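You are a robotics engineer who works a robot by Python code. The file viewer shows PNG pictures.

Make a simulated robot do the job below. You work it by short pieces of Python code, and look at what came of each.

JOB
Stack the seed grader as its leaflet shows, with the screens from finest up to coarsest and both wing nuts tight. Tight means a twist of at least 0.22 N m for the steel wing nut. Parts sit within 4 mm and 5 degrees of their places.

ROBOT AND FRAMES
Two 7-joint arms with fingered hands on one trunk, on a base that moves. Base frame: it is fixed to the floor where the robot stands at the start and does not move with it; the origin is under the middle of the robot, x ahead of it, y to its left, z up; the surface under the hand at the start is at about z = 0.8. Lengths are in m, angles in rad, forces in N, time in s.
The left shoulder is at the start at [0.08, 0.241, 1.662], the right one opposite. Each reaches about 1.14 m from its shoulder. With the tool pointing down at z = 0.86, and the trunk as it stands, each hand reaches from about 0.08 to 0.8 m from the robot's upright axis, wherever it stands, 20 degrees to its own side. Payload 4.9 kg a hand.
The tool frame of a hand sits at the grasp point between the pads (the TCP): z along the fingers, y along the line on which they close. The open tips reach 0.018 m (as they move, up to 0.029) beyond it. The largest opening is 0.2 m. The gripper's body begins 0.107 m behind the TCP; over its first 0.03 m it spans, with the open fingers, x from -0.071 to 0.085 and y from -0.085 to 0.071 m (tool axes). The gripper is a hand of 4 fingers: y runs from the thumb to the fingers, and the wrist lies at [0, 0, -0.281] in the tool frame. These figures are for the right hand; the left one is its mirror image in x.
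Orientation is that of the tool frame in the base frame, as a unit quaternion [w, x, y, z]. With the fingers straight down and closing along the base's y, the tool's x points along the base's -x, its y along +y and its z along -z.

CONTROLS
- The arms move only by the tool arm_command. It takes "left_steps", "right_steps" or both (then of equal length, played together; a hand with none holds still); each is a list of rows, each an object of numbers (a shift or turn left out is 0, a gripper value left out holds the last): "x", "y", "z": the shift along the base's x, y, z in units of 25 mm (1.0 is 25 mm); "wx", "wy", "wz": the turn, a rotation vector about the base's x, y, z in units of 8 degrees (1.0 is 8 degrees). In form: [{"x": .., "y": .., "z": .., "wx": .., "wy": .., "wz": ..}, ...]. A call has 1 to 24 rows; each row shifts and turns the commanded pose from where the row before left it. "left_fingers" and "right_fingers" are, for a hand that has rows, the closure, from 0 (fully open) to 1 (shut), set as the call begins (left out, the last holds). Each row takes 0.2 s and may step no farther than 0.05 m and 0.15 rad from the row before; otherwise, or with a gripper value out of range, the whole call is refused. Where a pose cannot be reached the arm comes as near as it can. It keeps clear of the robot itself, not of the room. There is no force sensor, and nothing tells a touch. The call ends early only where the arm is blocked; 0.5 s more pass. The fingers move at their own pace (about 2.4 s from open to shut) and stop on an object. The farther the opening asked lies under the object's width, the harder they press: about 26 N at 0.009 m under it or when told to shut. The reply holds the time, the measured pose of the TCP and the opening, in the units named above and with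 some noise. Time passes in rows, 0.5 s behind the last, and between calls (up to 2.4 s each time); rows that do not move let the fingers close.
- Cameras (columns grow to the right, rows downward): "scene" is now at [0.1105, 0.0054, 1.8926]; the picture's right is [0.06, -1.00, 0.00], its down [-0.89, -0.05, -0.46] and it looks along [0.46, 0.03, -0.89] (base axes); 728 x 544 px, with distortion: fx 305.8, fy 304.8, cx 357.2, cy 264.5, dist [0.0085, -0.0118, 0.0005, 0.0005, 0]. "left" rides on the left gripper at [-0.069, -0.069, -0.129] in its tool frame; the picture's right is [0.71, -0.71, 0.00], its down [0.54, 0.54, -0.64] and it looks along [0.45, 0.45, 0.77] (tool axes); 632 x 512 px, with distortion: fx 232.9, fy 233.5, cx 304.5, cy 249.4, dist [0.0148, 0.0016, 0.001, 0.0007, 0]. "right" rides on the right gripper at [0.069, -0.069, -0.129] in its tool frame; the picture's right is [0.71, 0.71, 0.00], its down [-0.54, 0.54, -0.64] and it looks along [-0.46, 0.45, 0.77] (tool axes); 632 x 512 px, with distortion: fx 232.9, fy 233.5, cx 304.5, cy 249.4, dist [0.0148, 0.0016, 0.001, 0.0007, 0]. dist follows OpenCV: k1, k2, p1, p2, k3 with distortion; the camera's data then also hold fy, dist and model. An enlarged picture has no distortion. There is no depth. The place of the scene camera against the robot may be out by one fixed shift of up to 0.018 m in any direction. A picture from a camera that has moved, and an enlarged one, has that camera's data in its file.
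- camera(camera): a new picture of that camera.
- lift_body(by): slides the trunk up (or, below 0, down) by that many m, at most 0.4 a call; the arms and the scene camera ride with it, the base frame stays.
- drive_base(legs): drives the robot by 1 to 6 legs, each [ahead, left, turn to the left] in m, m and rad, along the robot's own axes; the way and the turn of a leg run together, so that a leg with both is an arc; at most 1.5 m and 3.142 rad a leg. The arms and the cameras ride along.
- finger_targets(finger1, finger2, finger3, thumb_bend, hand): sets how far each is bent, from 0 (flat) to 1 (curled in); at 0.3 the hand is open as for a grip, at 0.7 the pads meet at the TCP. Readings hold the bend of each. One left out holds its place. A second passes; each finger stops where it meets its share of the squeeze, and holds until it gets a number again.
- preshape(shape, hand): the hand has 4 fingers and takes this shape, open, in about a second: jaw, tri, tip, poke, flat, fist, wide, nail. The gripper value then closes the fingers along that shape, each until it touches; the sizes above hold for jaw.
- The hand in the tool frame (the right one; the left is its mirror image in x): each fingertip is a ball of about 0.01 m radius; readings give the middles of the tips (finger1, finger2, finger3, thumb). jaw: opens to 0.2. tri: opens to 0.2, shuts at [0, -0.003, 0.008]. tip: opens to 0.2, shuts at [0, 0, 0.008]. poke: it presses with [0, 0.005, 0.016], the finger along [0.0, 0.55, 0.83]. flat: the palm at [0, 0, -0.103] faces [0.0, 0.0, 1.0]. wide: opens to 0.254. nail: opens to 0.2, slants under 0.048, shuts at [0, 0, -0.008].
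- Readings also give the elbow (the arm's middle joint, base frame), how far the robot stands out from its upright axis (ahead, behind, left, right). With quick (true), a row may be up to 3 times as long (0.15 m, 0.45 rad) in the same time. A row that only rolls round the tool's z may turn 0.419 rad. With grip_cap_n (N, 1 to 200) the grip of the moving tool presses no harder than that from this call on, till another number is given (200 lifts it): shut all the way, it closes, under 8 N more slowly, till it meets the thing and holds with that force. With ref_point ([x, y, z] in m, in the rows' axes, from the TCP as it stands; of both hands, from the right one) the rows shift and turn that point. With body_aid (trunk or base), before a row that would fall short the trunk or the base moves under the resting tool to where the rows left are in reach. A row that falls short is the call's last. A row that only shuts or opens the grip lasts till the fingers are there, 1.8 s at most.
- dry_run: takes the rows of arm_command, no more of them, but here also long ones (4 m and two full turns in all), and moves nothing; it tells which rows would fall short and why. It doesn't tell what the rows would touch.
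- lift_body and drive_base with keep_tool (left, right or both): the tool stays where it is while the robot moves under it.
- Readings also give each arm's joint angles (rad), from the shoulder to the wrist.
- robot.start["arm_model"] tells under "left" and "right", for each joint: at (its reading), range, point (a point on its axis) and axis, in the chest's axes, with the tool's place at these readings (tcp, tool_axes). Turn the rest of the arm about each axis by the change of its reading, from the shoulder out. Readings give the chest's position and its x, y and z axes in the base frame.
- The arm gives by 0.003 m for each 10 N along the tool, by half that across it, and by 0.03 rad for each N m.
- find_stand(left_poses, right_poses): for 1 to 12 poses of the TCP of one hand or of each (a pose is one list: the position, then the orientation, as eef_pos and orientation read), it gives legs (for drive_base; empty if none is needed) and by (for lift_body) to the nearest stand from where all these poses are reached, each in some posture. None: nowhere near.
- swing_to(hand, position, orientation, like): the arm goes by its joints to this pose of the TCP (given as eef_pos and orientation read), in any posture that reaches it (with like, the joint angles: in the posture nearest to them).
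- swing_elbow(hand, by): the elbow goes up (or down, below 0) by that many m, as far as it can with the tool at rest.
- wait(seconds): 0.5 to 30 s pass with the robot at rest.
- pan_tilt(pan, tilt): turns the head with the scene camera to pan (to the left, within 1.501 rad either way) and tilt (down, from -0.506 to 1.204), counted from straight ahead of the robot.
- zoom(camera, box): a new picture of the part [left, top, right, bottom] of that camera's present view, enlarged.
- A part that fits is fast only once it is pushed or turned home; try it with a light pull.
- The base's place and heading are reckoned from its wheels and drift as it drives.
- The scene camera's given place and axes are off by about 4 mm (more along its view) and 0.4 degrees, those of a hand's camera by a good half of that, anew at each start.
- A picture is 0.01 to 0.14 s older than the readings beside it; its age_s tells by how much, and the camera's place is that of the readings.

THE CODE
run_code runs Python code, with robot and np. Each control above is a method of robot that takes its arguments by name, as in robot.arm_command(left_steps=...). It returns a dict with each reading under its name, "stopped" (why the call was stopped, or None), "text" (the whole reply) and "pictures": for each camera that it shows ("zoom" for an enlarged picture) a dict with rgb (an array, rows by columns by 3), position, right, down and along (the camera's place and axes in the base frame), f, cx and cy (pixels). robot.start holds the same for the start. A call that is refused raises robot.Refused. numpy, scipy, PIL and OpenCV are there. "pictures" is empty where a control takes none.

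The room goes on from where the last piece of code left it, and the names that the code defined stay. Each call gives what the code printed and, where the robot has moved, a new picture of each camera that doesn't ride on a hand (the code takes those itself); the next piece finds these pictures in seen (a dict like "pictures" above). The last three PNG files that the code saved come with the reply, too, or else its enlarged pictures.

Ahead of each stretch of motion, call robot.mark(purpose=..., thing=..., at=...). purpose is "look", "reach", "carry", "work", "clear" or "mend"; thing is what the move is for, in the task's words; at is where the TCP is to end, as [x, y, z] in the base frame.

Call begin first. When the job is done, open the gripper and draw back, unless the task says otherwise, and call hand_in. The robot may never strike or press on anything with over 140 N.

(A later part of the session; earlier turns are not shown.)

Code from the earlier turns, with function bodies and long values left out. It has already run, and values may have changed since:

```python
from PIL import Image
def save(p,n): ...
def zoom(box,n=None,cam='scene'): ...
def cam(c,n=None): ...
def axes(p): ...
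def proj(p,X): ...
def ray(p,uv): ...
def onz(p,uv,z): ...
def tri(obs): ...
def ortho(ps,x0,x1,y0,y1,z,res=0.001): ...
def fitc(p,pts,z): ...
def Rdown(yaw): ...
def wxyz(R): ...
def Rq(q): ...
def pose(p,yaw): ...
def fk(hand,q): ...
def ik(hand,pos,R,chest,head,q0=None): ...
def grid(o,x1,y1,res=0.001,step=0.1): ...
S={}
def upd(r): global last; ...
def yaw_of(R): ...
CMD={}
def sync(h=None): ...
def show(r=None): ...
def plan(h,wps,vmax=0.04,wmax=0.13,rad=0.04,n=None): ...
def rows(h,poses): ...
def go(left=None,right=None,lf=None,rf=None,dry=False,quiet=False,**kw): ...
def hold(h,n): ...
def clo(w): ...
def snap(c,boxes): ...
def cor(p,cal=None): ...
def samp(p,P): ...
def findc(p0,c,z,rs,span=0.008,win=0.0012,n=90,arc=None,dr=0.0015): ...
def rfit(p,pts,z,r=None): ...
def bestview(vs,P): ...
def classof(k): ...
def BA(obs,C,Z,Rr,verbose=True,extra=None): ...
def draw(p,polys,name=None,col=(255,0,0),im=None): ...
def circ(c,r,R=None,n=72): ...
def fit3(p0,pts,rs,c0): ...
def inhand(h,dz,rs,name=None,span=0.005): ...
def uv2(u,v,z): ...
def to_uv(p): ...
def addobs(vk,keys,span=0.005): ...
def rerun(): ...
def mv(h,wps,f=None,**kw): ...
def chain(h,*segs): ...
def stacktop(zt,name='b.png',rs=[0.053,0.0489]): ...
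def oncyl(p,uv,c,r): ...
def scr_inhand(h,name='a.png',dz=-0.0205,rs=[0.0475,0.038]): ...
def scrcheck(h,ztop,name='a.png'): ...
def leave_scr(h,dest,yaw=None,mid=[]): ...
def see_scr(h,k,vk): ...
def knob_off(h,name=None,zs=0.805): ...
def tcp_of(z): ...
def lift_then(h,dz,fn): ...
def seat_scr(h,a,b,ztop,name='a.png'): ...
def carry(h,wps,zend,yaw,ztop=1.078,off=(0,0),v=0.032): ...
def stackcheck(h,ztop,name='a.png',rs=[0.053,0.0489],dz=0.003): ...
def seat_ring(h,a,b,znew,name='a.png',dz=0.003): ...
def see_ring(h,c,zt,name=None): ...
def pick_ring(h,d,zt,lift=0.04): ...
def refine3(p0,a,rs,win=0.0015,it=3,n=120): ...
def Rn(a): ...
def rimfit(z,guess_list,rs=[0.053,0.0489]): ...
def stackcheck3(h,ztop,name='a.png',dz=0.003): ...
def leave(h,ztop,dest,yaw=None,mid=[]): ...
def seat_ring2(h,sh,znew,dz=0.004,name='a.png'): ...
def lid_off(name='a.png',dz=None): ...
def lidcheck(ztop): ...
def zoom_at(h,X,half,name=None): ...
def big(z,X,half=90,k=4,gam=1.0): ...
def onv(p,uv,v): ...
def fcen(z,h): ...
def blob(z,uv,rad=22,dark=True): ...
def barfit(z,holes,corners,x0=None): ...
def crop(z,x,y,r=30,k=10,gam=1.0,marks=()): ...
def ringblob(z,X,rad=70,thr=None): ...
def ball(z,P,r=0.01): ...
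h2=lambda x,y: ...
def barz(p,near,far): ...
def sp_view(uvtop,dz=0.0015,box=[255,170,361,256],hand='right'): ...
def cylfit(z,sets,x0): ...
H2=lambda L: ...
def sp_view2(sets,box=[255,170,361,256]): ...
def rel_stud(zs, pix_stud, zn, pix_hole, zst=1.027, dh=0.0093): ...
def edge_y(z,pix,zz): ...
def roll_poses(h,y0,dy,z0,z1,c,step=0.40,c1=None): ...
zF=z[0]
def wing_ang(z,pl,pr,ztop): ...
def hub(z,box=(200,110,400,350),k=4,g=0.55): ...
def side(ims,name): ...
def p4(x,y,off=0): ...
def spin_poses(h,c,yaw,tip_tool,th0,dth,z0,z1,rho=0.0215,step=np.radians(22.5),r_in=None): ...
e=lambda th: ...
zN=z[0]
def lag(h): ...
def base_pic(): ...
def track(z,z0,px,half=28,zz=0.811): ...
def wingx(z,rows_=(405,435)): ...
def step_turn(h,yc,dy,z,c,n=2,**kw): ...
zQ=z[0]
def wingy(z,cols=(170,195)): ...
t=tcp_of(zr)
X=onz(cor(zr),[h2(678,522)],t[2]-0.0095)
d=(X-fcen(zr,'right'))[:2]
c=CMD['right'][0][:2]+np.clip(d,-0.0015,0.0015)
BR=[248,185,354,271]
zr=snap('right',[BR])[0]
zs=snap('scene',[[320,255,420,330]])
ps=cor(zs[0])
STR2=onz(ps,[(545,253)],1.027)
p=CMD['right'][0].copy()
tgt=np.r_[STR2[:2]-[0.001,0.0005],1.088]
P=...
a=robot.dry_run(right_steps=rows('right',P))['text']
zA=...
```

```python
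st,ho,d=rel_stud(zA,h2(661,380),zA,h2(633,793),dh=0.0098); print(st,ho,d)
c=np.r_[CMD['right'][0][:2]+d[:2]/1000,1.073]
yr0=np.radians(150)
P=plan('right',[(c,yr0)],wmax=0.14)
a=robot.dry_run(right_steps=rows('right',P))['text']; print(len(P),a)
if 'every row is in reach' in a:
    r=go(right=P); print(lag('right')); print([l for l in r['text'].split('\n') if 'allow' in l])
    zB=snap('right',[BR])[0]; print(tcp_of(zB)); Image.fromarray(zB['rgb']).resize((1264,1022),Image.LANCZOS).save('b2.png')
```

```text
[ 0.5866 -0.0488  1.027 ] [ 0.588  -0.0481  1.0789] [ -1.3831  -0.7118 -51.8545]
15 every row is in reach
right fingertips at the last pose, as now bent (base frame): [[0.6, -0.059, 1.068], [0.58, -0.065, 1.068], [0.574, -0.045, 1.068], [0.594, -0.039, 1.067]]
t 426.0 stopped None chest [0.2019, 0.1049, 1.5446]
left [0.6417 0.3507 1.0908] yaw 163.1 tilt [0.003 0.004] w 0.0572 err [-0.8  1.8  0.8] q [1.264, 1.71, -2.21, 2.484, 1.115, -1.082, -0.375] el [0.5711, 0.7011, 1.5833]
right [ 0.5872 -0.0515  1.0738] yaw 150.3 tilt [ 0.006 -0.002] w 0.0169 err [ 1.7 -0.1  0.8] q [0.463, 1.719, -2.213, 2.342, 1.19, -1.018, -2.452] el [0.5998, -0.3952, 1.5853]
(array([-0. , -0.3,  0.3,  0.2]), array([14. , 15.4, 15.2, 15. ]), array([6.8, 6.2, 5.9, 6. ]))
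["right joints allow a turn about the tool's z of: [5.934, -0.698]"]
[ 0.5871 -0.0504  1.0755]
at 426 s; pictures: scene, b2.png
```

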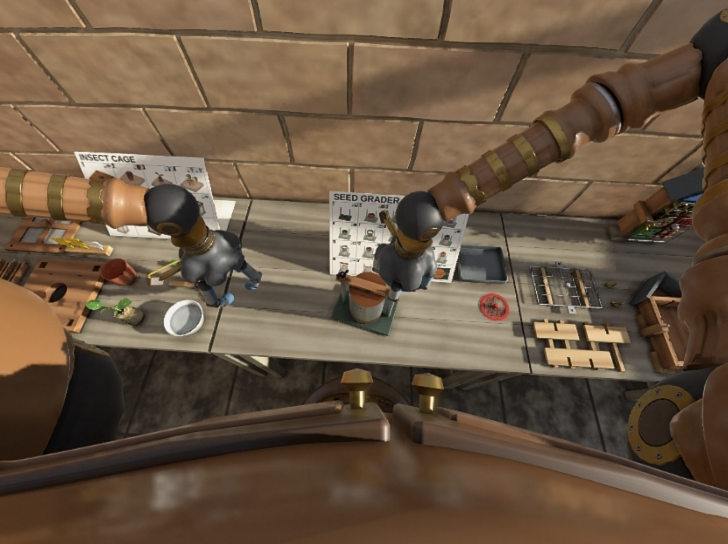

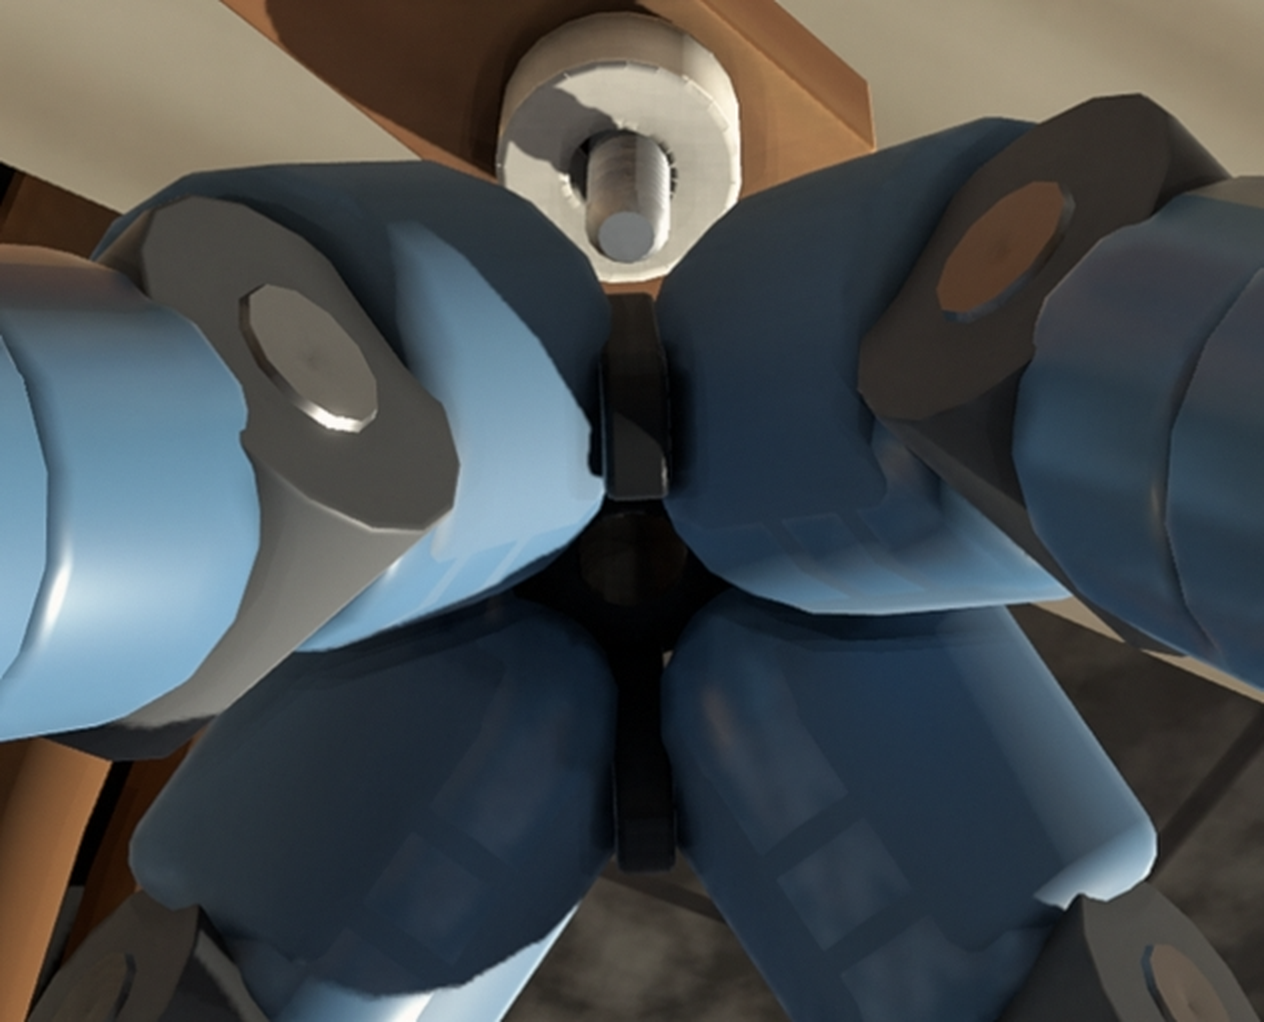

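```python
for dh in (0.009,0.0098,0.0106): print(rel_stud(zB,h2(626,237),zB,h2(631,560),dh=dh))
st,ho,d=rel_stud(zB,h2(626,237),zB,h2(631,560),dh=0.0098); print(cor(zB)['right'],cor(zB)['down'])
Image.fromarray(np.uint8(255*(zB['rgb'][130:450,230:400]/255.)**0.45)).resize((680,1280),Image.LANCZOS).save('cmp.png')
```

```text
(array([ 0.5849, -0.0492,  1.027 ]), array([ 0.5851, -0.0501,  1.0665]), array([ -0.2599,   0.8876, -39.4782]))
(array([ 0.5849, -0.0492,  1.027 ]), array([ 0.5846, -0.0502,  1.0657]), array([  0.2948,   1.0222, -38.6782]))
(array([ 0.5849, -0.0492,  1.027 ]), array([ 0.584 , -0.0504,  1.0649]), array([  0.8495,   1.1568, -37.8782]))
[ 0.265  -0.9643 -0.0025] [-0.7413 -0.2053  0.639 ]
at 426 s; pictures: cmp.png
```

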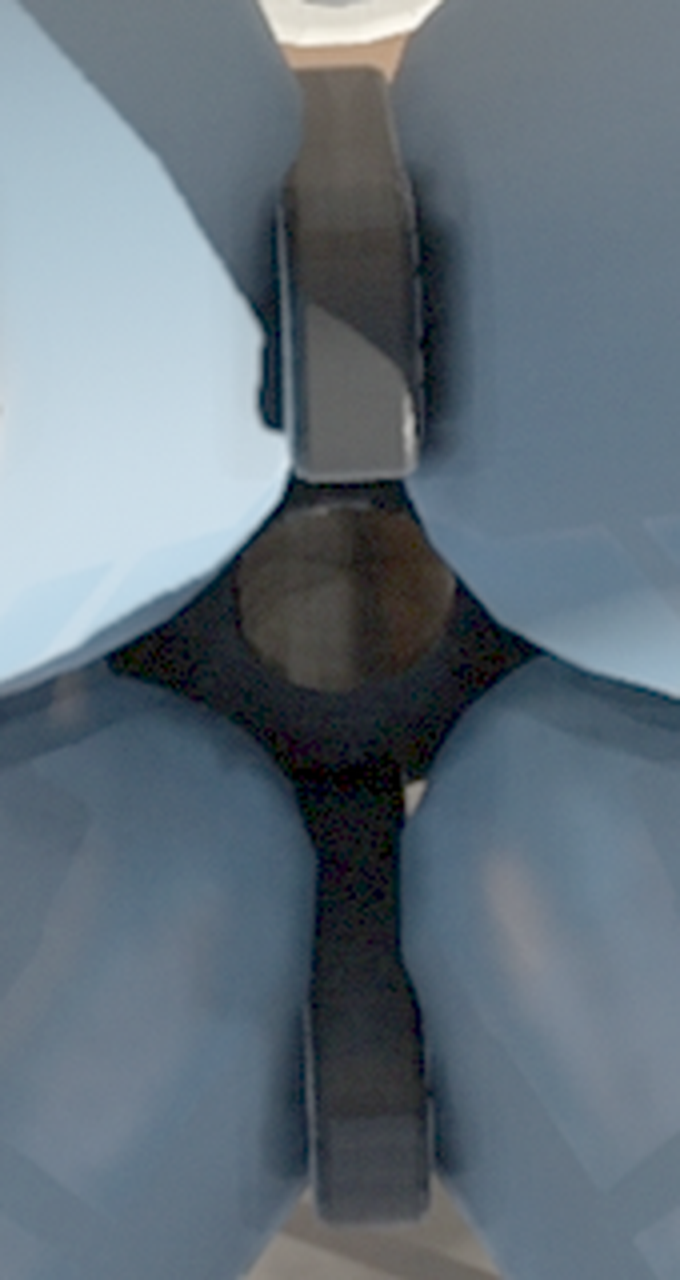

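```python
CR=CMD['right'][0][:2]+np.array([0.0002,0.0007])
robot.mark(purpose="carry",thing="right wing nut",at=[CR[0],CR[1],1.0435])
r=mv('right',[(np.r_[CR,1.052],None),(np.r_[CR,1.0435],None)],vmax=0.0065)
print(lag('right'))
zC=snap('right',[BR])[0]; print(tcp_of(zC)); Image.fromarray(zC['rgb']).resize((1264,1022),Image.LANCZOS).save('b2.png')
```

```text
t 427.5 stopped None chest [0.2019, 0.1046, 1.5446]
left [0.6417 0.3506 1.0908] yaw 163.1 tilt [0.003 0.004] w 0.0572 err [-0.8  1.7  0.8] q [1.264, 1.71, -2.211, 2.484, 1.115, -1.082, -0.375] el [0.5711, 0.7011, 1.5833]
right [ 0.5875 -0.0501  1.0447] yaw 150.0 tilt [ 0.006 -0.002] w 0.0169 err [1.8 0.6 1.2] q [0.449, 1.663, -2.257, 2.3, 1.131, -1.012, -2.44] el [0.6067, -0.3901, 1.5606]
(array([-0. , -0.3,  0.3,  0.2]), array([14. , 15.4, 15.2, 15. ]), array([6.8, 6.2, 5.9, 6. ]))
[ 0.5879 -0.0494  1.045 ]
at 428 s; pictures: scene, b2.png
```

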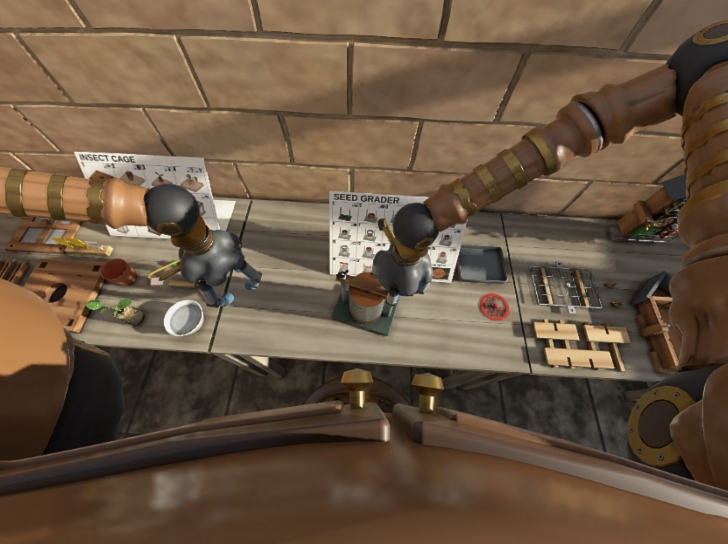

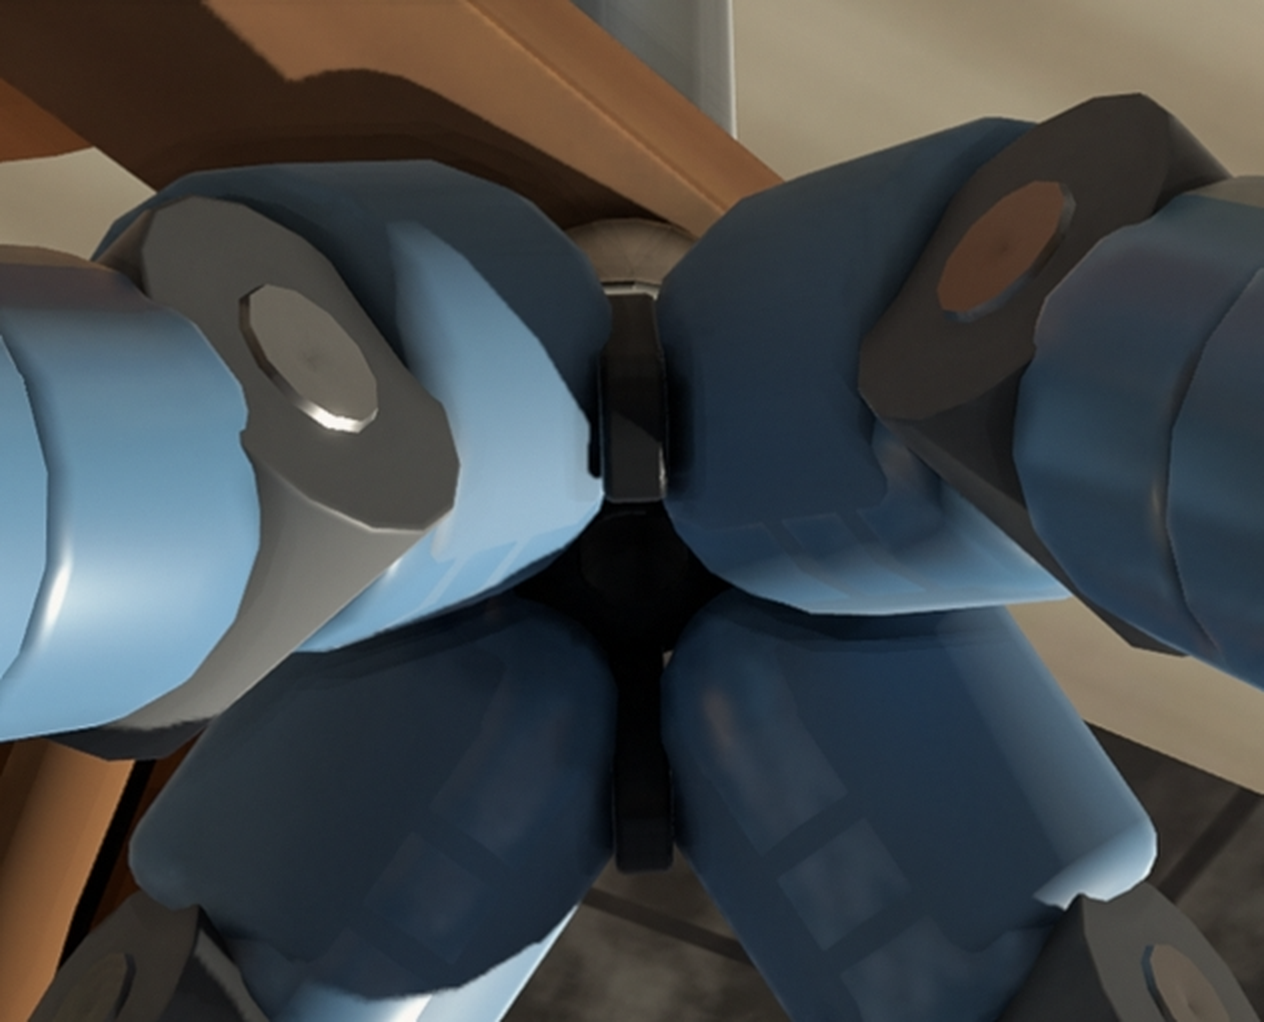

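```python
robot.mark(purpose="work",thing="right wing nut",at=[CR[0],CR[1],1.0385])
P=[(np.r_[CR,1.042],Rdown(yr0)),(np.r_[CR,1.0405],Rdown(yr0))]+roll_poses('right',yr0,np.radians(-90),1.0405,1.0392,CR,step=0.25)
r=go(right=P); yr=yr0-np.radians(90)
print(lag('right'))
zD=snap('right',[BR])[0]; print(tcp_of(zD)); Image.fromarray(zD['rgb']).resize((1264,1022),Image.LANCZOS).save('b2.png')
Image.fromarray(np.uint8(255*(zD['rgb'][100:450,230:400]/255.)**0.45)).resize((510,1050),Image.LANCZOS).save('cmp.png')
```

```text
t 429.7 stopped None chest [0.2024, 0.1046, 1.544]
left [0.6414 0.3505 1.091 ] yaw 163.1 tilt [0.003 0.004] w 0.0572 err [-1.1  1.6  1. ] q [1.265, 1.714, -2.208, 2.484, 1.119, -1.08, -0.377] el [0.5711, 0.7011, 1.5833]
right [ 0.5865 -0.0512  1.0403] yaw 59.7 tilt [-0.001 -0.005] w 0.0172 err [ 0.8 -0.5  1.1] q [0.62, 1.403, -2.094, 2.292, 1.084, -1.312, -1.031] el [0.5512, -0.4402, 1.4493]
(array([-1.3,  0.8,  0.3,  0.2]), array([14. , 13.7, 15.2, 15. ]), array([6.3, 6. , 5.9, 6. ]))
[ 0.587  -0.0499  1.0408]
at 430 s; pictures: scene, b2.png, cmp.png
```

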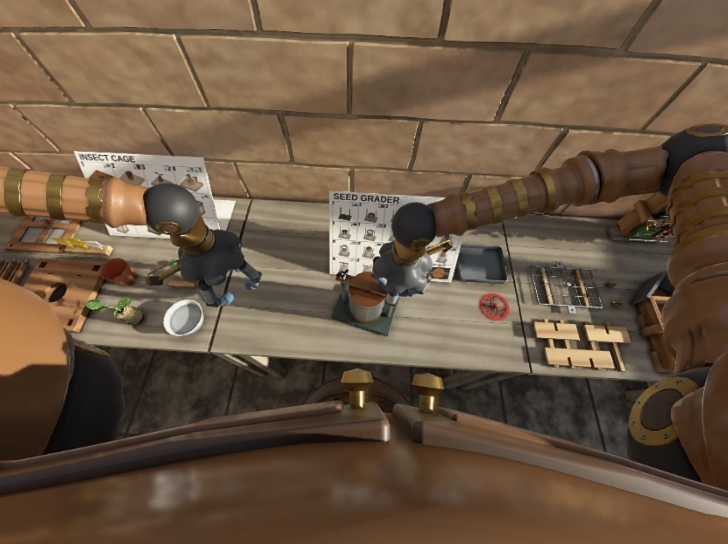

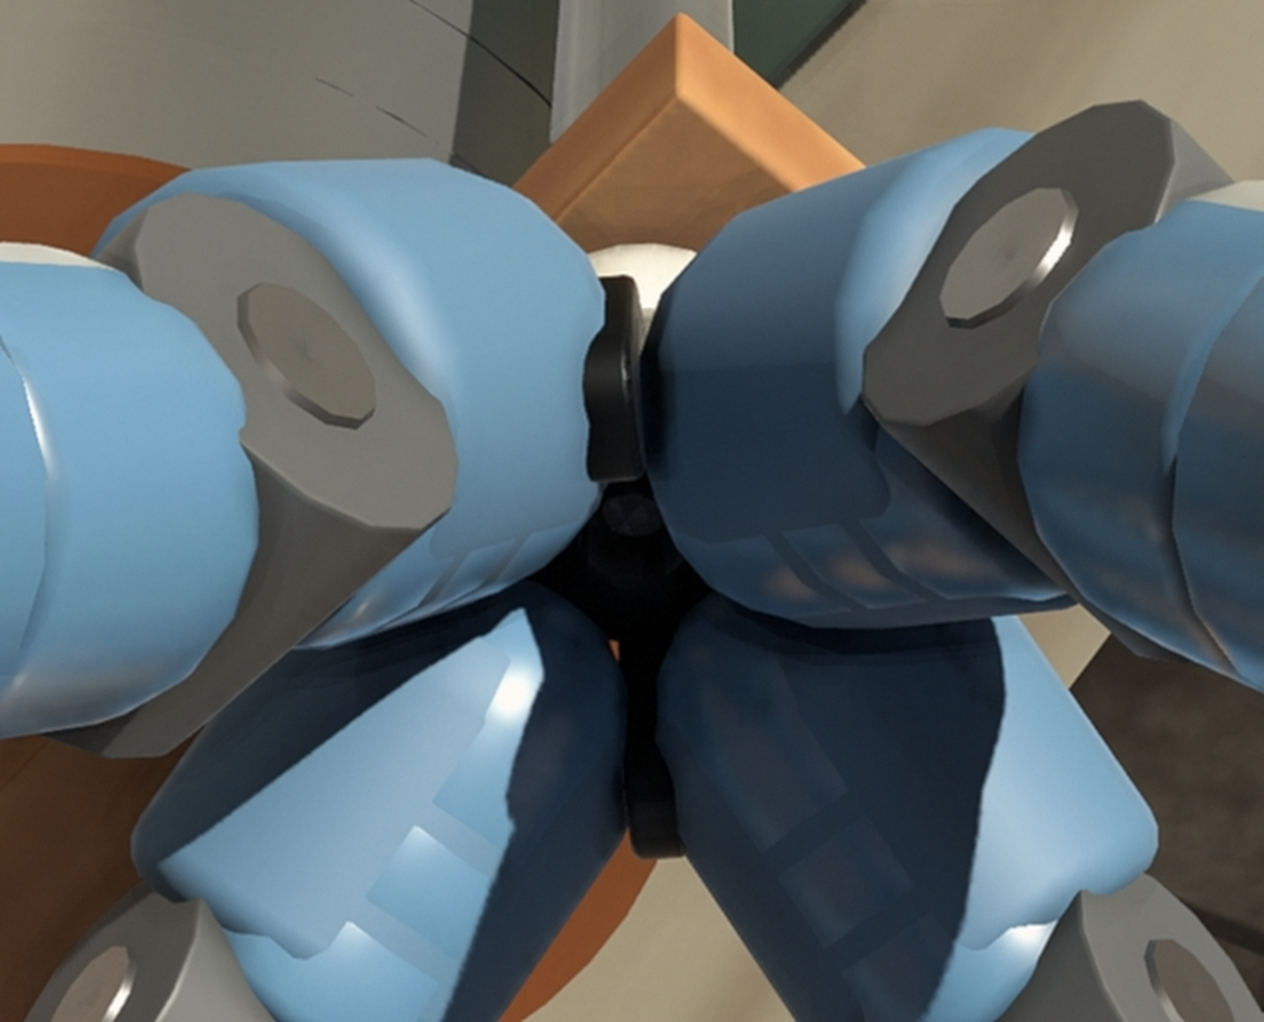

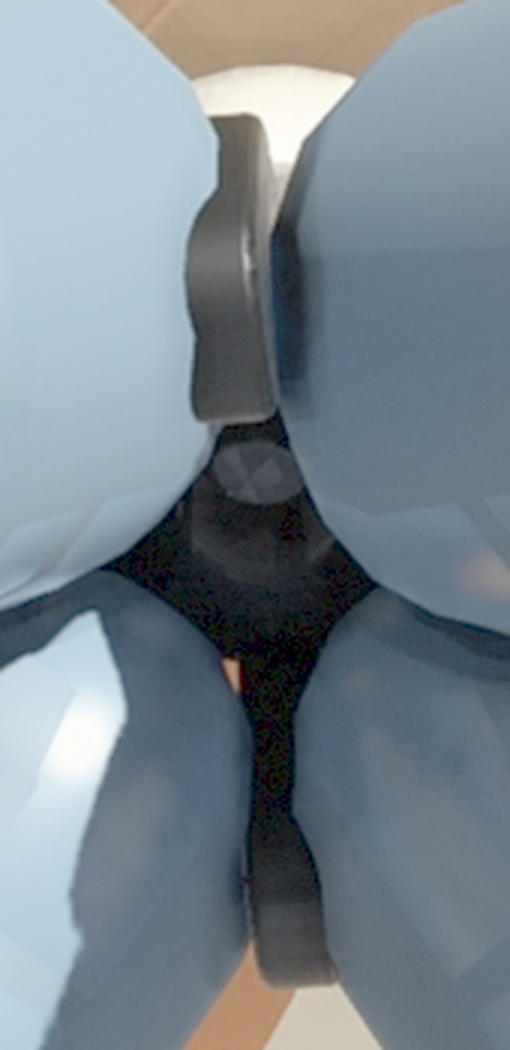

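```python
P=roll_poses('right',yr,np.radians(-240),1.0385,1.0372,CR,step=0.37)
r=go(right=P,quiet=True); yr-=np.radians(240)
print(lag('right'),[l for l in r['text'].split('\n') if 'allow' in l])
zE=snap('right',[BR])[0]
r=go(right=hold('right',2),rf=clo(0.056))
zF2=snap('right',[BR])[0]; print(tcp_of(zF2))
side([Image.fromarray(q['rgb']) for q in (zE,zF2)],'b2.png')
side([hub(zF,(230,110,390,350)),hub(zF2,(235,110,395,350))],'cmp.png')
```

```text
(array([0.6, 0.2, 0.3, 0.5]), array([13.2, 13.8, 15.2, 15.5]), array([5.8, 6.3, 5.9, 7. ])) ["right joints allow a turn about the tool's z of: [0.349, -6.283]"]
t 434.0 stopped None chest [0.2007, 0.1051, 1.5417]
left [0.6417 0.3507 1.0909] yaw 163.1 tilt [0.003 0.004] w 0.0572 err [-0.8  1.8  0.9] q [1.264, 1.716, -2.204, 2.485, 1.124, -1.08, -0.377] el [0.5664, 0.6987, 1.5832]
right [ 0.5892 -0.0487  1.0377] yaw -179.8 tilt [ 0.006 -0.002] w 0.0559 err [3.5 2.  0.5] q [0.993, 0.613, -1.826, 2.293, 0.658, -2.014, 2.574] el [0.3547, -0.3629, 1.1714]
[ 0.5873 -0.0492  1.0385]
at 434 s; pictures: scene, b2.png, cmp.png
```

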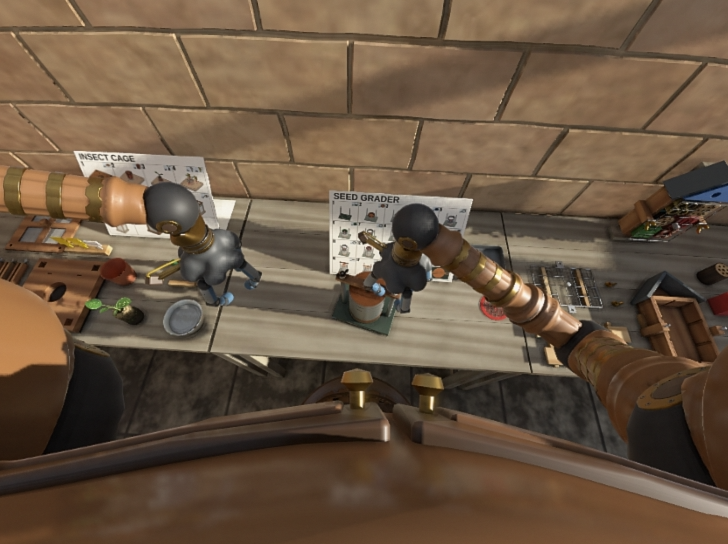

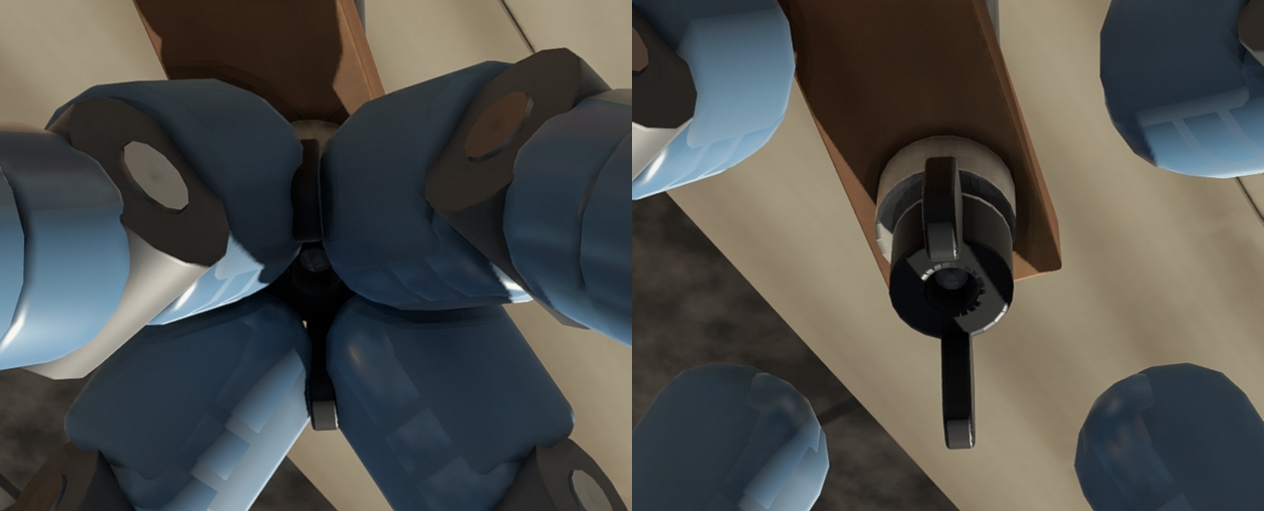

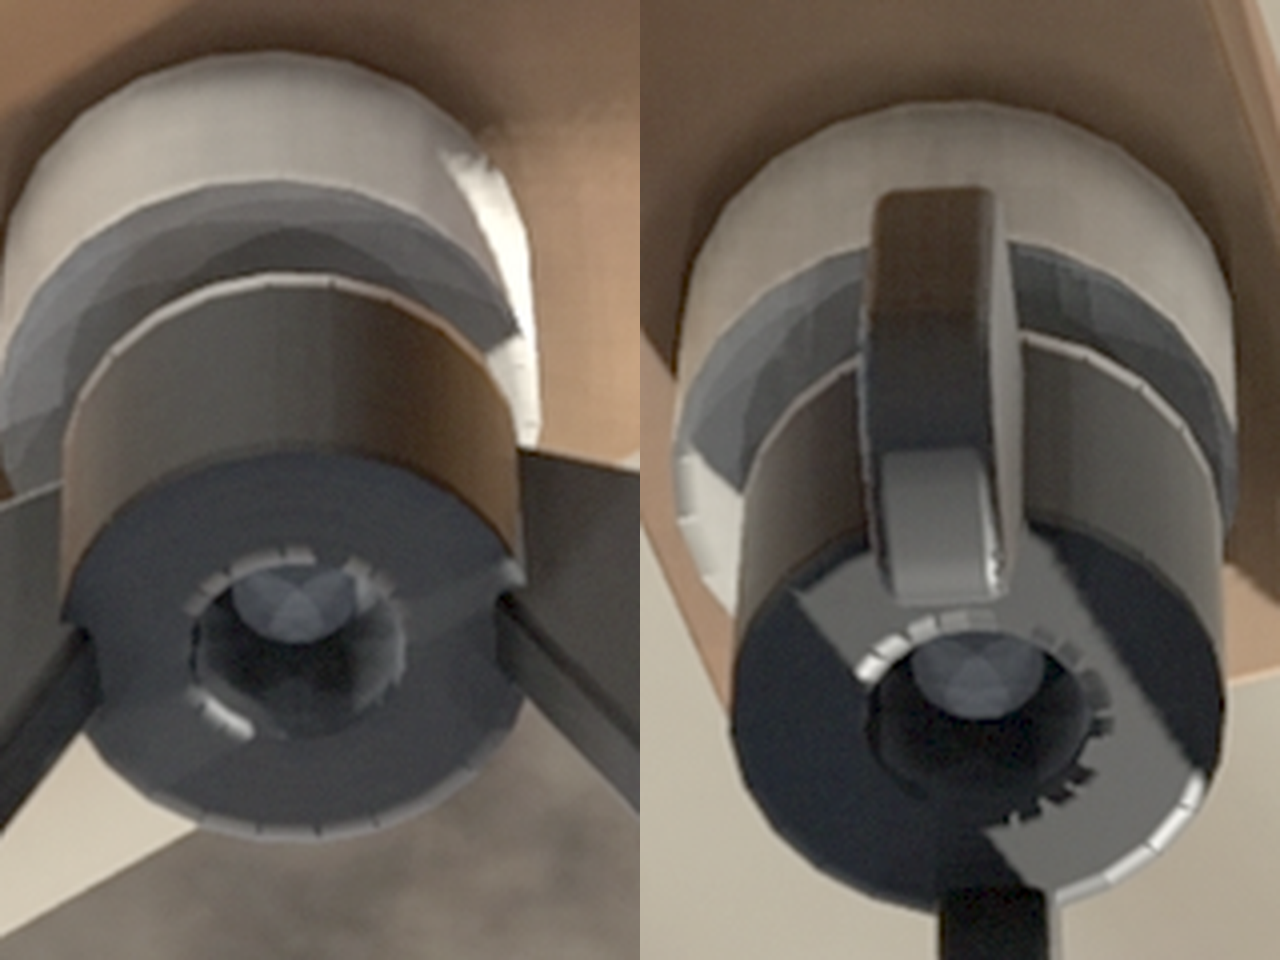

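```python
zb0=base_pic()
Pb=roll_poses('right',yr,np.radians(360),1.0372,1.037,CR,step=0.41)
a=robot.dry_run(right_steps=rows('right',Pb))['text']; print(a)
if 'every row is in reach' in a:
    r=go(right=Pb); yr+=np.radians(360)
    zq=snap('right',[BR])[0]; Image.fromarray(zq['rgb']).resize((1264,1022),Image.LANCZOS).save('b2.png'); print(tcp_of(zq))
    zb=base_pic(); save(zb,'base.png'); print(track(zb,zb0,(75,195)))
```

```text
every row is in reach
right fingertips at the last pose, as now bent (base frame): [[0.624, -0.051, 1.03], [0.587, -0.089, 1.03], [0.549, -0.051, 1.03], [0.587, -0.013, 1.03]]
t 437.7 stopped None chest [0.202, 0.1067, 1.5422]
left [0.6416 0.3498 1.0893] yaw 163.1 tilt [0.002 0.002] w 0.0572 err [-0.9  0.9 -0.7] q [1.264, 1.717, -2.203, 2.489, 1.124, -1.082, -0.374] el [0.5664, 0.6987, 1.5832]
right [ 0.5869 -0.0492  1.0382] yaw -179.7 tilt [0.008 0.   ] w 0.0562 err [1.2 1.5 1.2] q [0.241, 1.864, -2.457, 2.299, 1.124, -0.731, -2.791] el [0.6333, -0.309, 1.6412]
[ 0.5881 -0.0489  1.039 ]
(array([ 0.2, -0.1]), 0.99)
at 438 s; pictures: scene, b2.png, base.png
```

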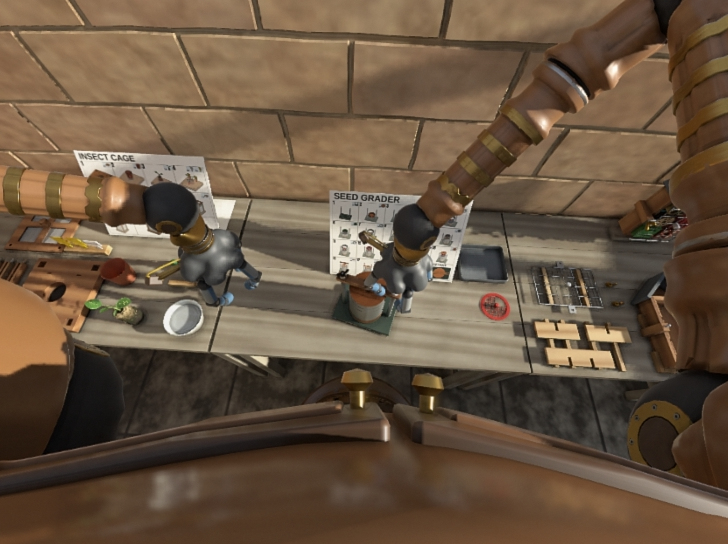

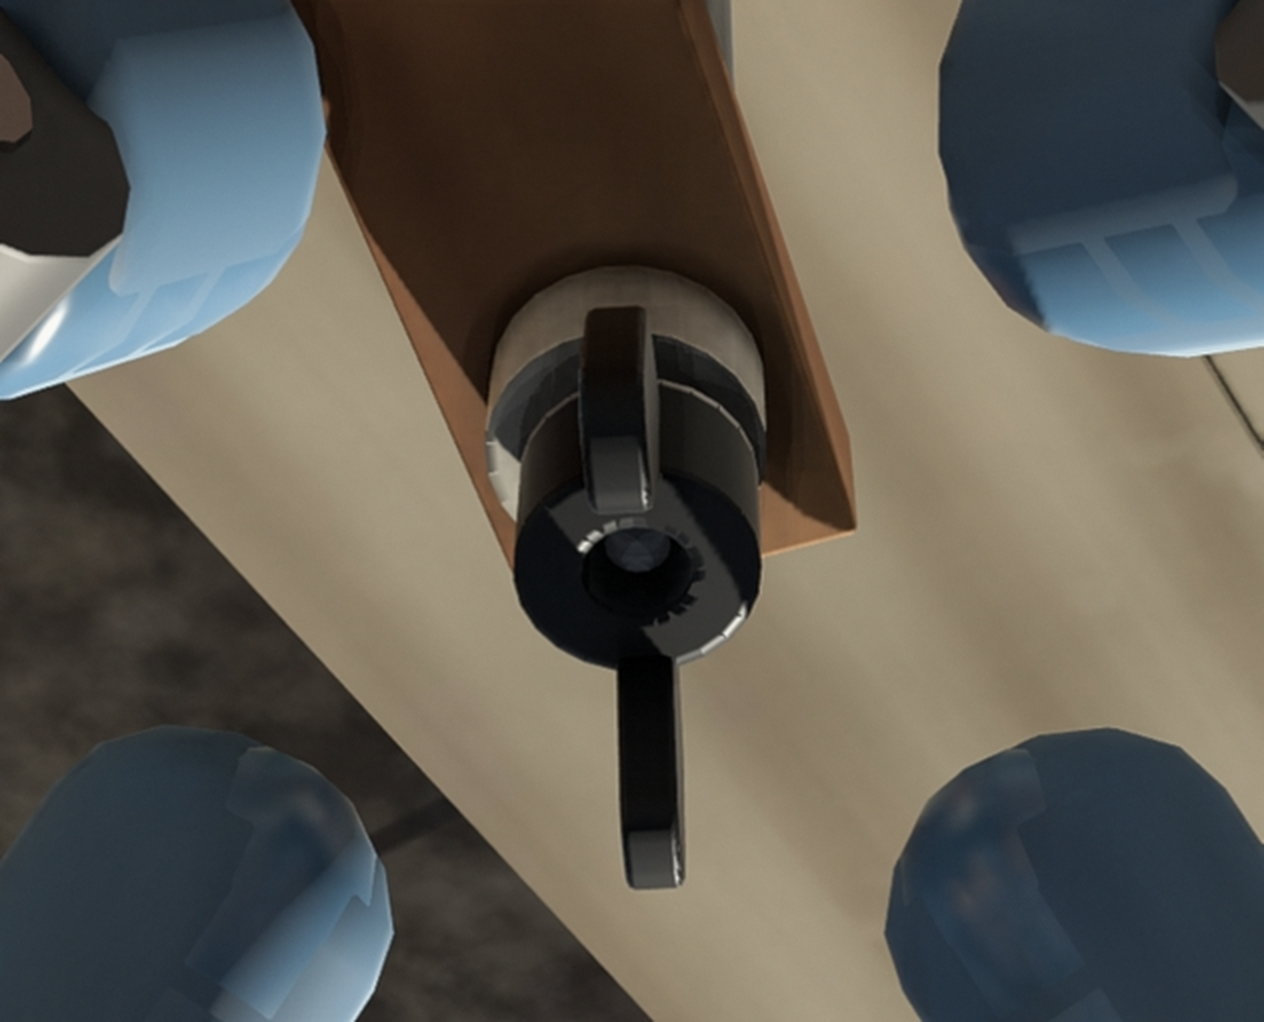

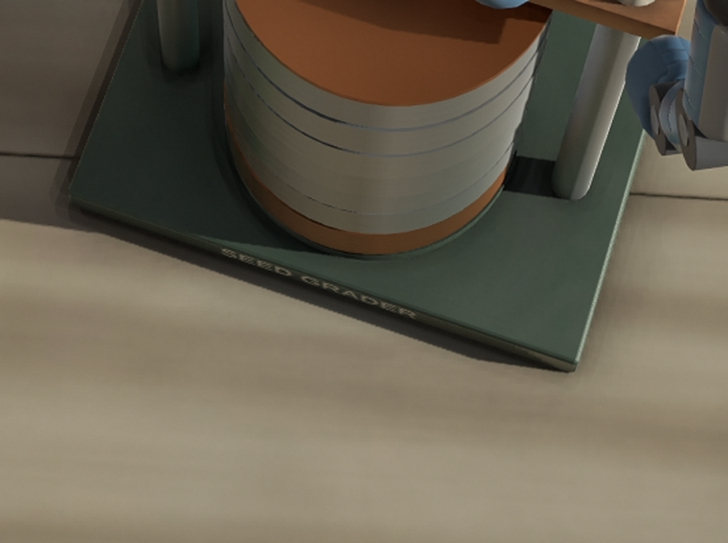

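```python
def stroke(z0,z1,deg):
    global yr
    P=[(np.r_[CR,z0],Rdown(yr))]*3+roll_poses('right',yr,np.radians(-deg),z0,z1,CR,step=0.38)
    r=go(right=P,rf=clo(0.011),grip_cap_n=5,quiet=True); yr-=np.radians(deg)
    print(lag('right'), 'yaw err',round((np.degrees(yaw_of(S['right']['R'])-yr)+180)%360-180,2), r['stopped'])
    return snap('right',[BR])[0]
zE=stroke(1.0362,1.0352,360)
r=go(right=hold('right',2),rf=clo(0.056))
zG2=snap('right',[BR])[0]; print(tcp_of(zG2), track(base_pic(),zb0,(75,195)))
side([Image.fromarray(q['rgb']) for q in (zE,zG2)],'b2.png')
side([hub(zF2,(235,110,395,350)),hub(zG2,(235,110,395,350))],'cmp.png')
```

```text
(array([-0.7, -0. , -0.3, -0.4]), array([15.6, 15.2, 14.9, 14.6]), array([5. , 7. , 7.3, 6.8])) yaw err -0.34 None
t 445.2 stopped None chest [0.2019, 0.1051, 1.5429]
left [0.6401 0.3492 1.0893] yaw 163.1 tilt [0.003 0.004] w 0.0572 err [-2.4  0.3 -0.7] q [1.264, 1.716, -2.204, 2.484, 1.124, -1.08, -0.377] el [0.566, 0.6969, 1.5826]
right [ 0.5873 -0.0501  1.0356] yaw 179.9 tilt [ 0.004 -0.002] w 0.0549 err [1.6 0.6 0.4] q [1.004, 0.604, -1.833, 2.29, 0.646, -2.016, 2.569] el [0.3504, -0.3622, 1.1699]
[ 0.5881 -0.0493  1.0361] (array([ 0.1, -0. ]), 0.99)
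at 445 s; pictures: scene, b2.png, cmp.png
```

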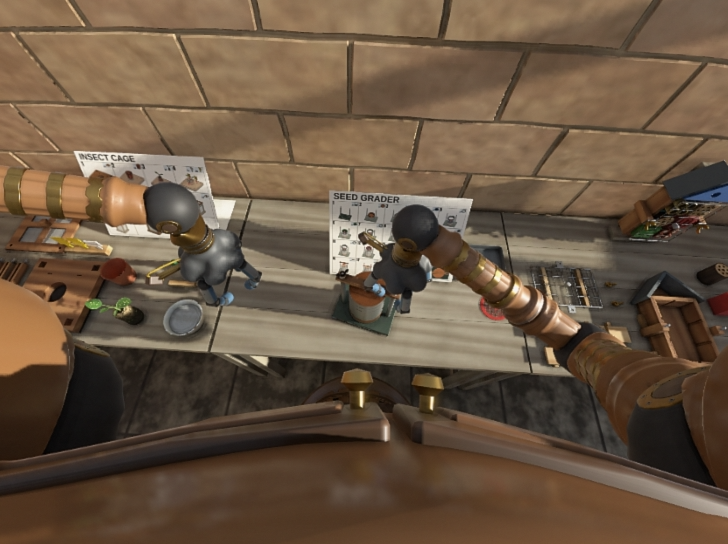

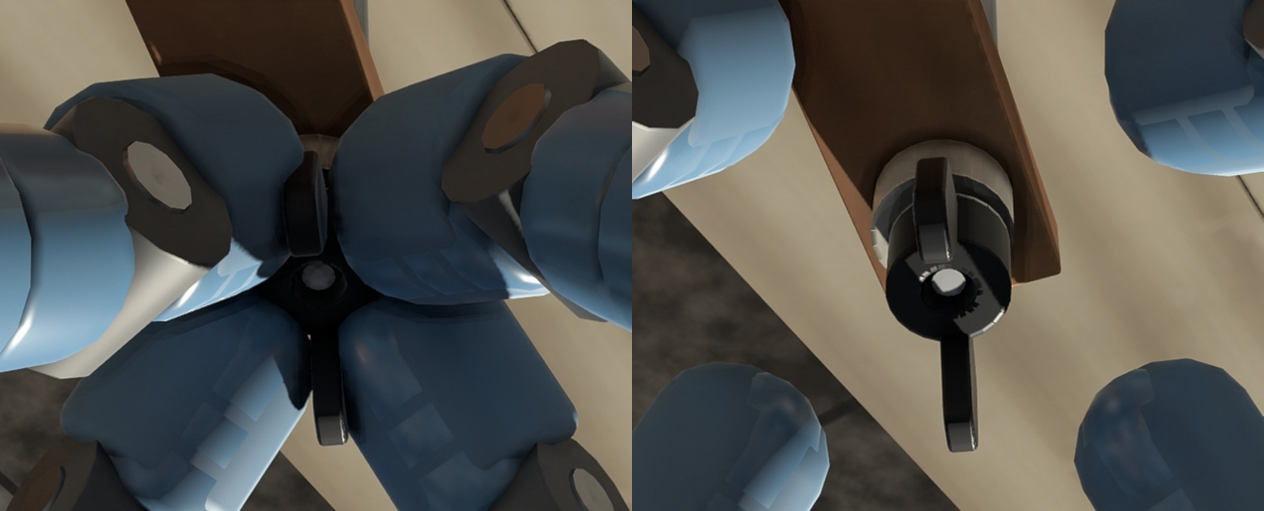

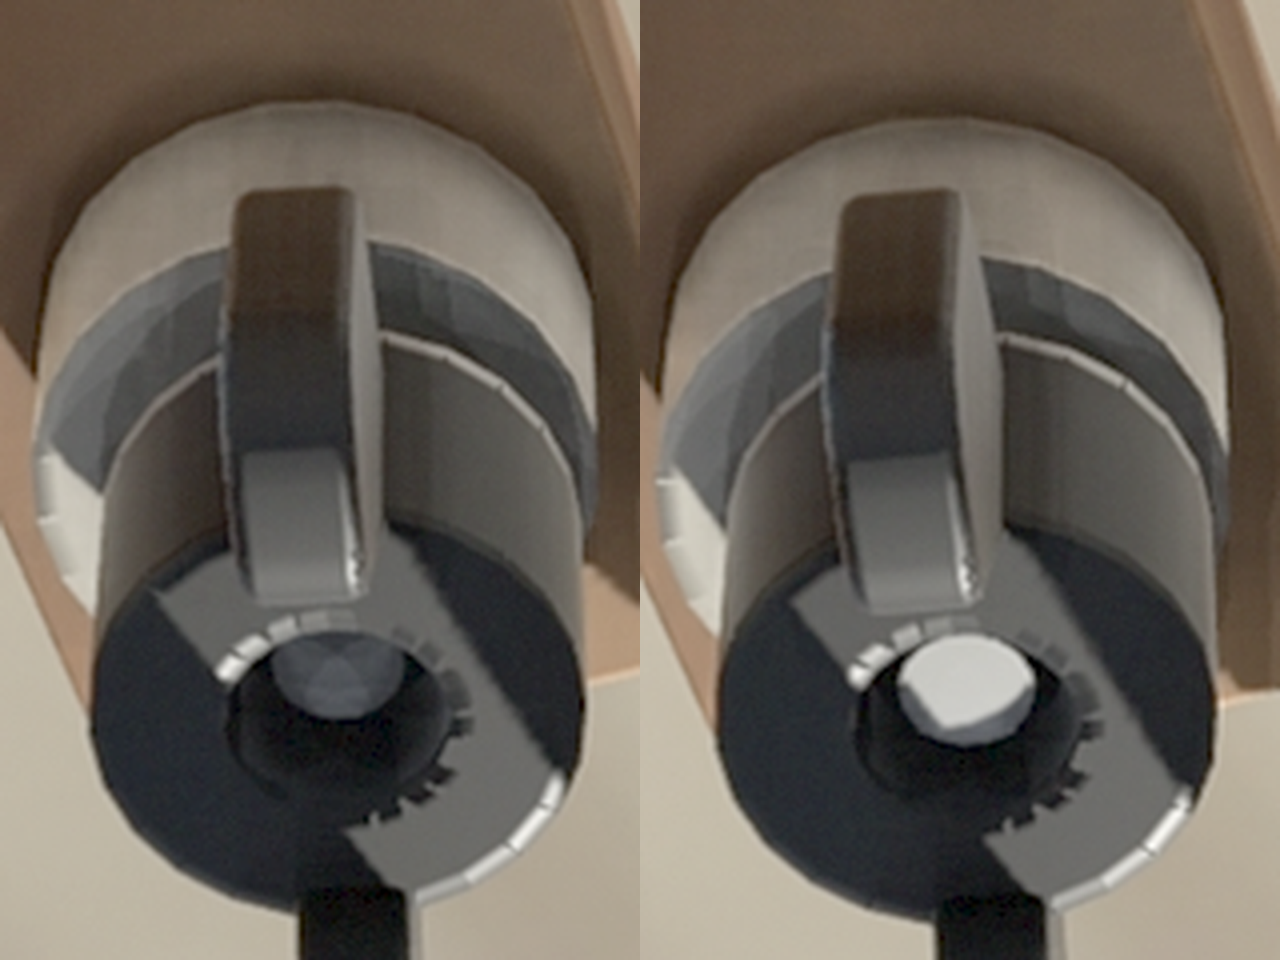

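```python
r=go(right=roll_poses('right',yr,np.radians(360),1.0352,1.0352,CR,step=0.41),quiet=True); yr+=np.radians(360); print(r['stopped'])
zq=snap('right',[BR])[0]
assert r['stopped'] is None
zE=stroke(1.0352,1.0342,360)
r=go(right=hold('right',2),rf=clo(0.056))
zH2=snap('right',[BR])[0]; print(tcp_of(zH2), track(base_pic(),zb0,(75,195)))
side([Image.fromarray(q['rgb']) for q in (zE,zH2)],'b2.png')
side([hub(zN,(230,110,390,350)),hub(zQ,(230,110,390,350)),hub(zH2,(235,110,395,350))],'cmp.png')
```

```text
None
(array([-0.1, -0.2, -0.9, -0.5]), array([15.3, 14.3, 15.5, 16.1]), array([6.7, 7.4, 6.7, 7.2])) yaw err -0.11 None
t 456.2 stopped None chest [0.2016, 0.1042, 1.5414]
left [0.6401 0.3492 1.0893] yaw 163.1 tilt [0.003 0.004] w 0.0572 err [-2.4  0.3 -0.7] q [1.264, 1.717, -2.204, 2.485, 1.126, -1.08, -0.377] el [0.5713, 0.6982, 1.5826]
right [ 0.5881 -0.0495  1.0338] yaw -179.8 tilt [0.006 0.   ] w 0.0551 err [ 2.4  1.2 -0.4] q [1.002, 0.613, -1.836, 2.288, 0.651, -2.005, 2.571] el [0.3545, -0.3657, 1.1688]
[ 0.5869 -0.0487  1.0348] (array([-0.1, -0.1]), 0.99)
at 456 s; pictures: scene, b2.png, cmp.png
```

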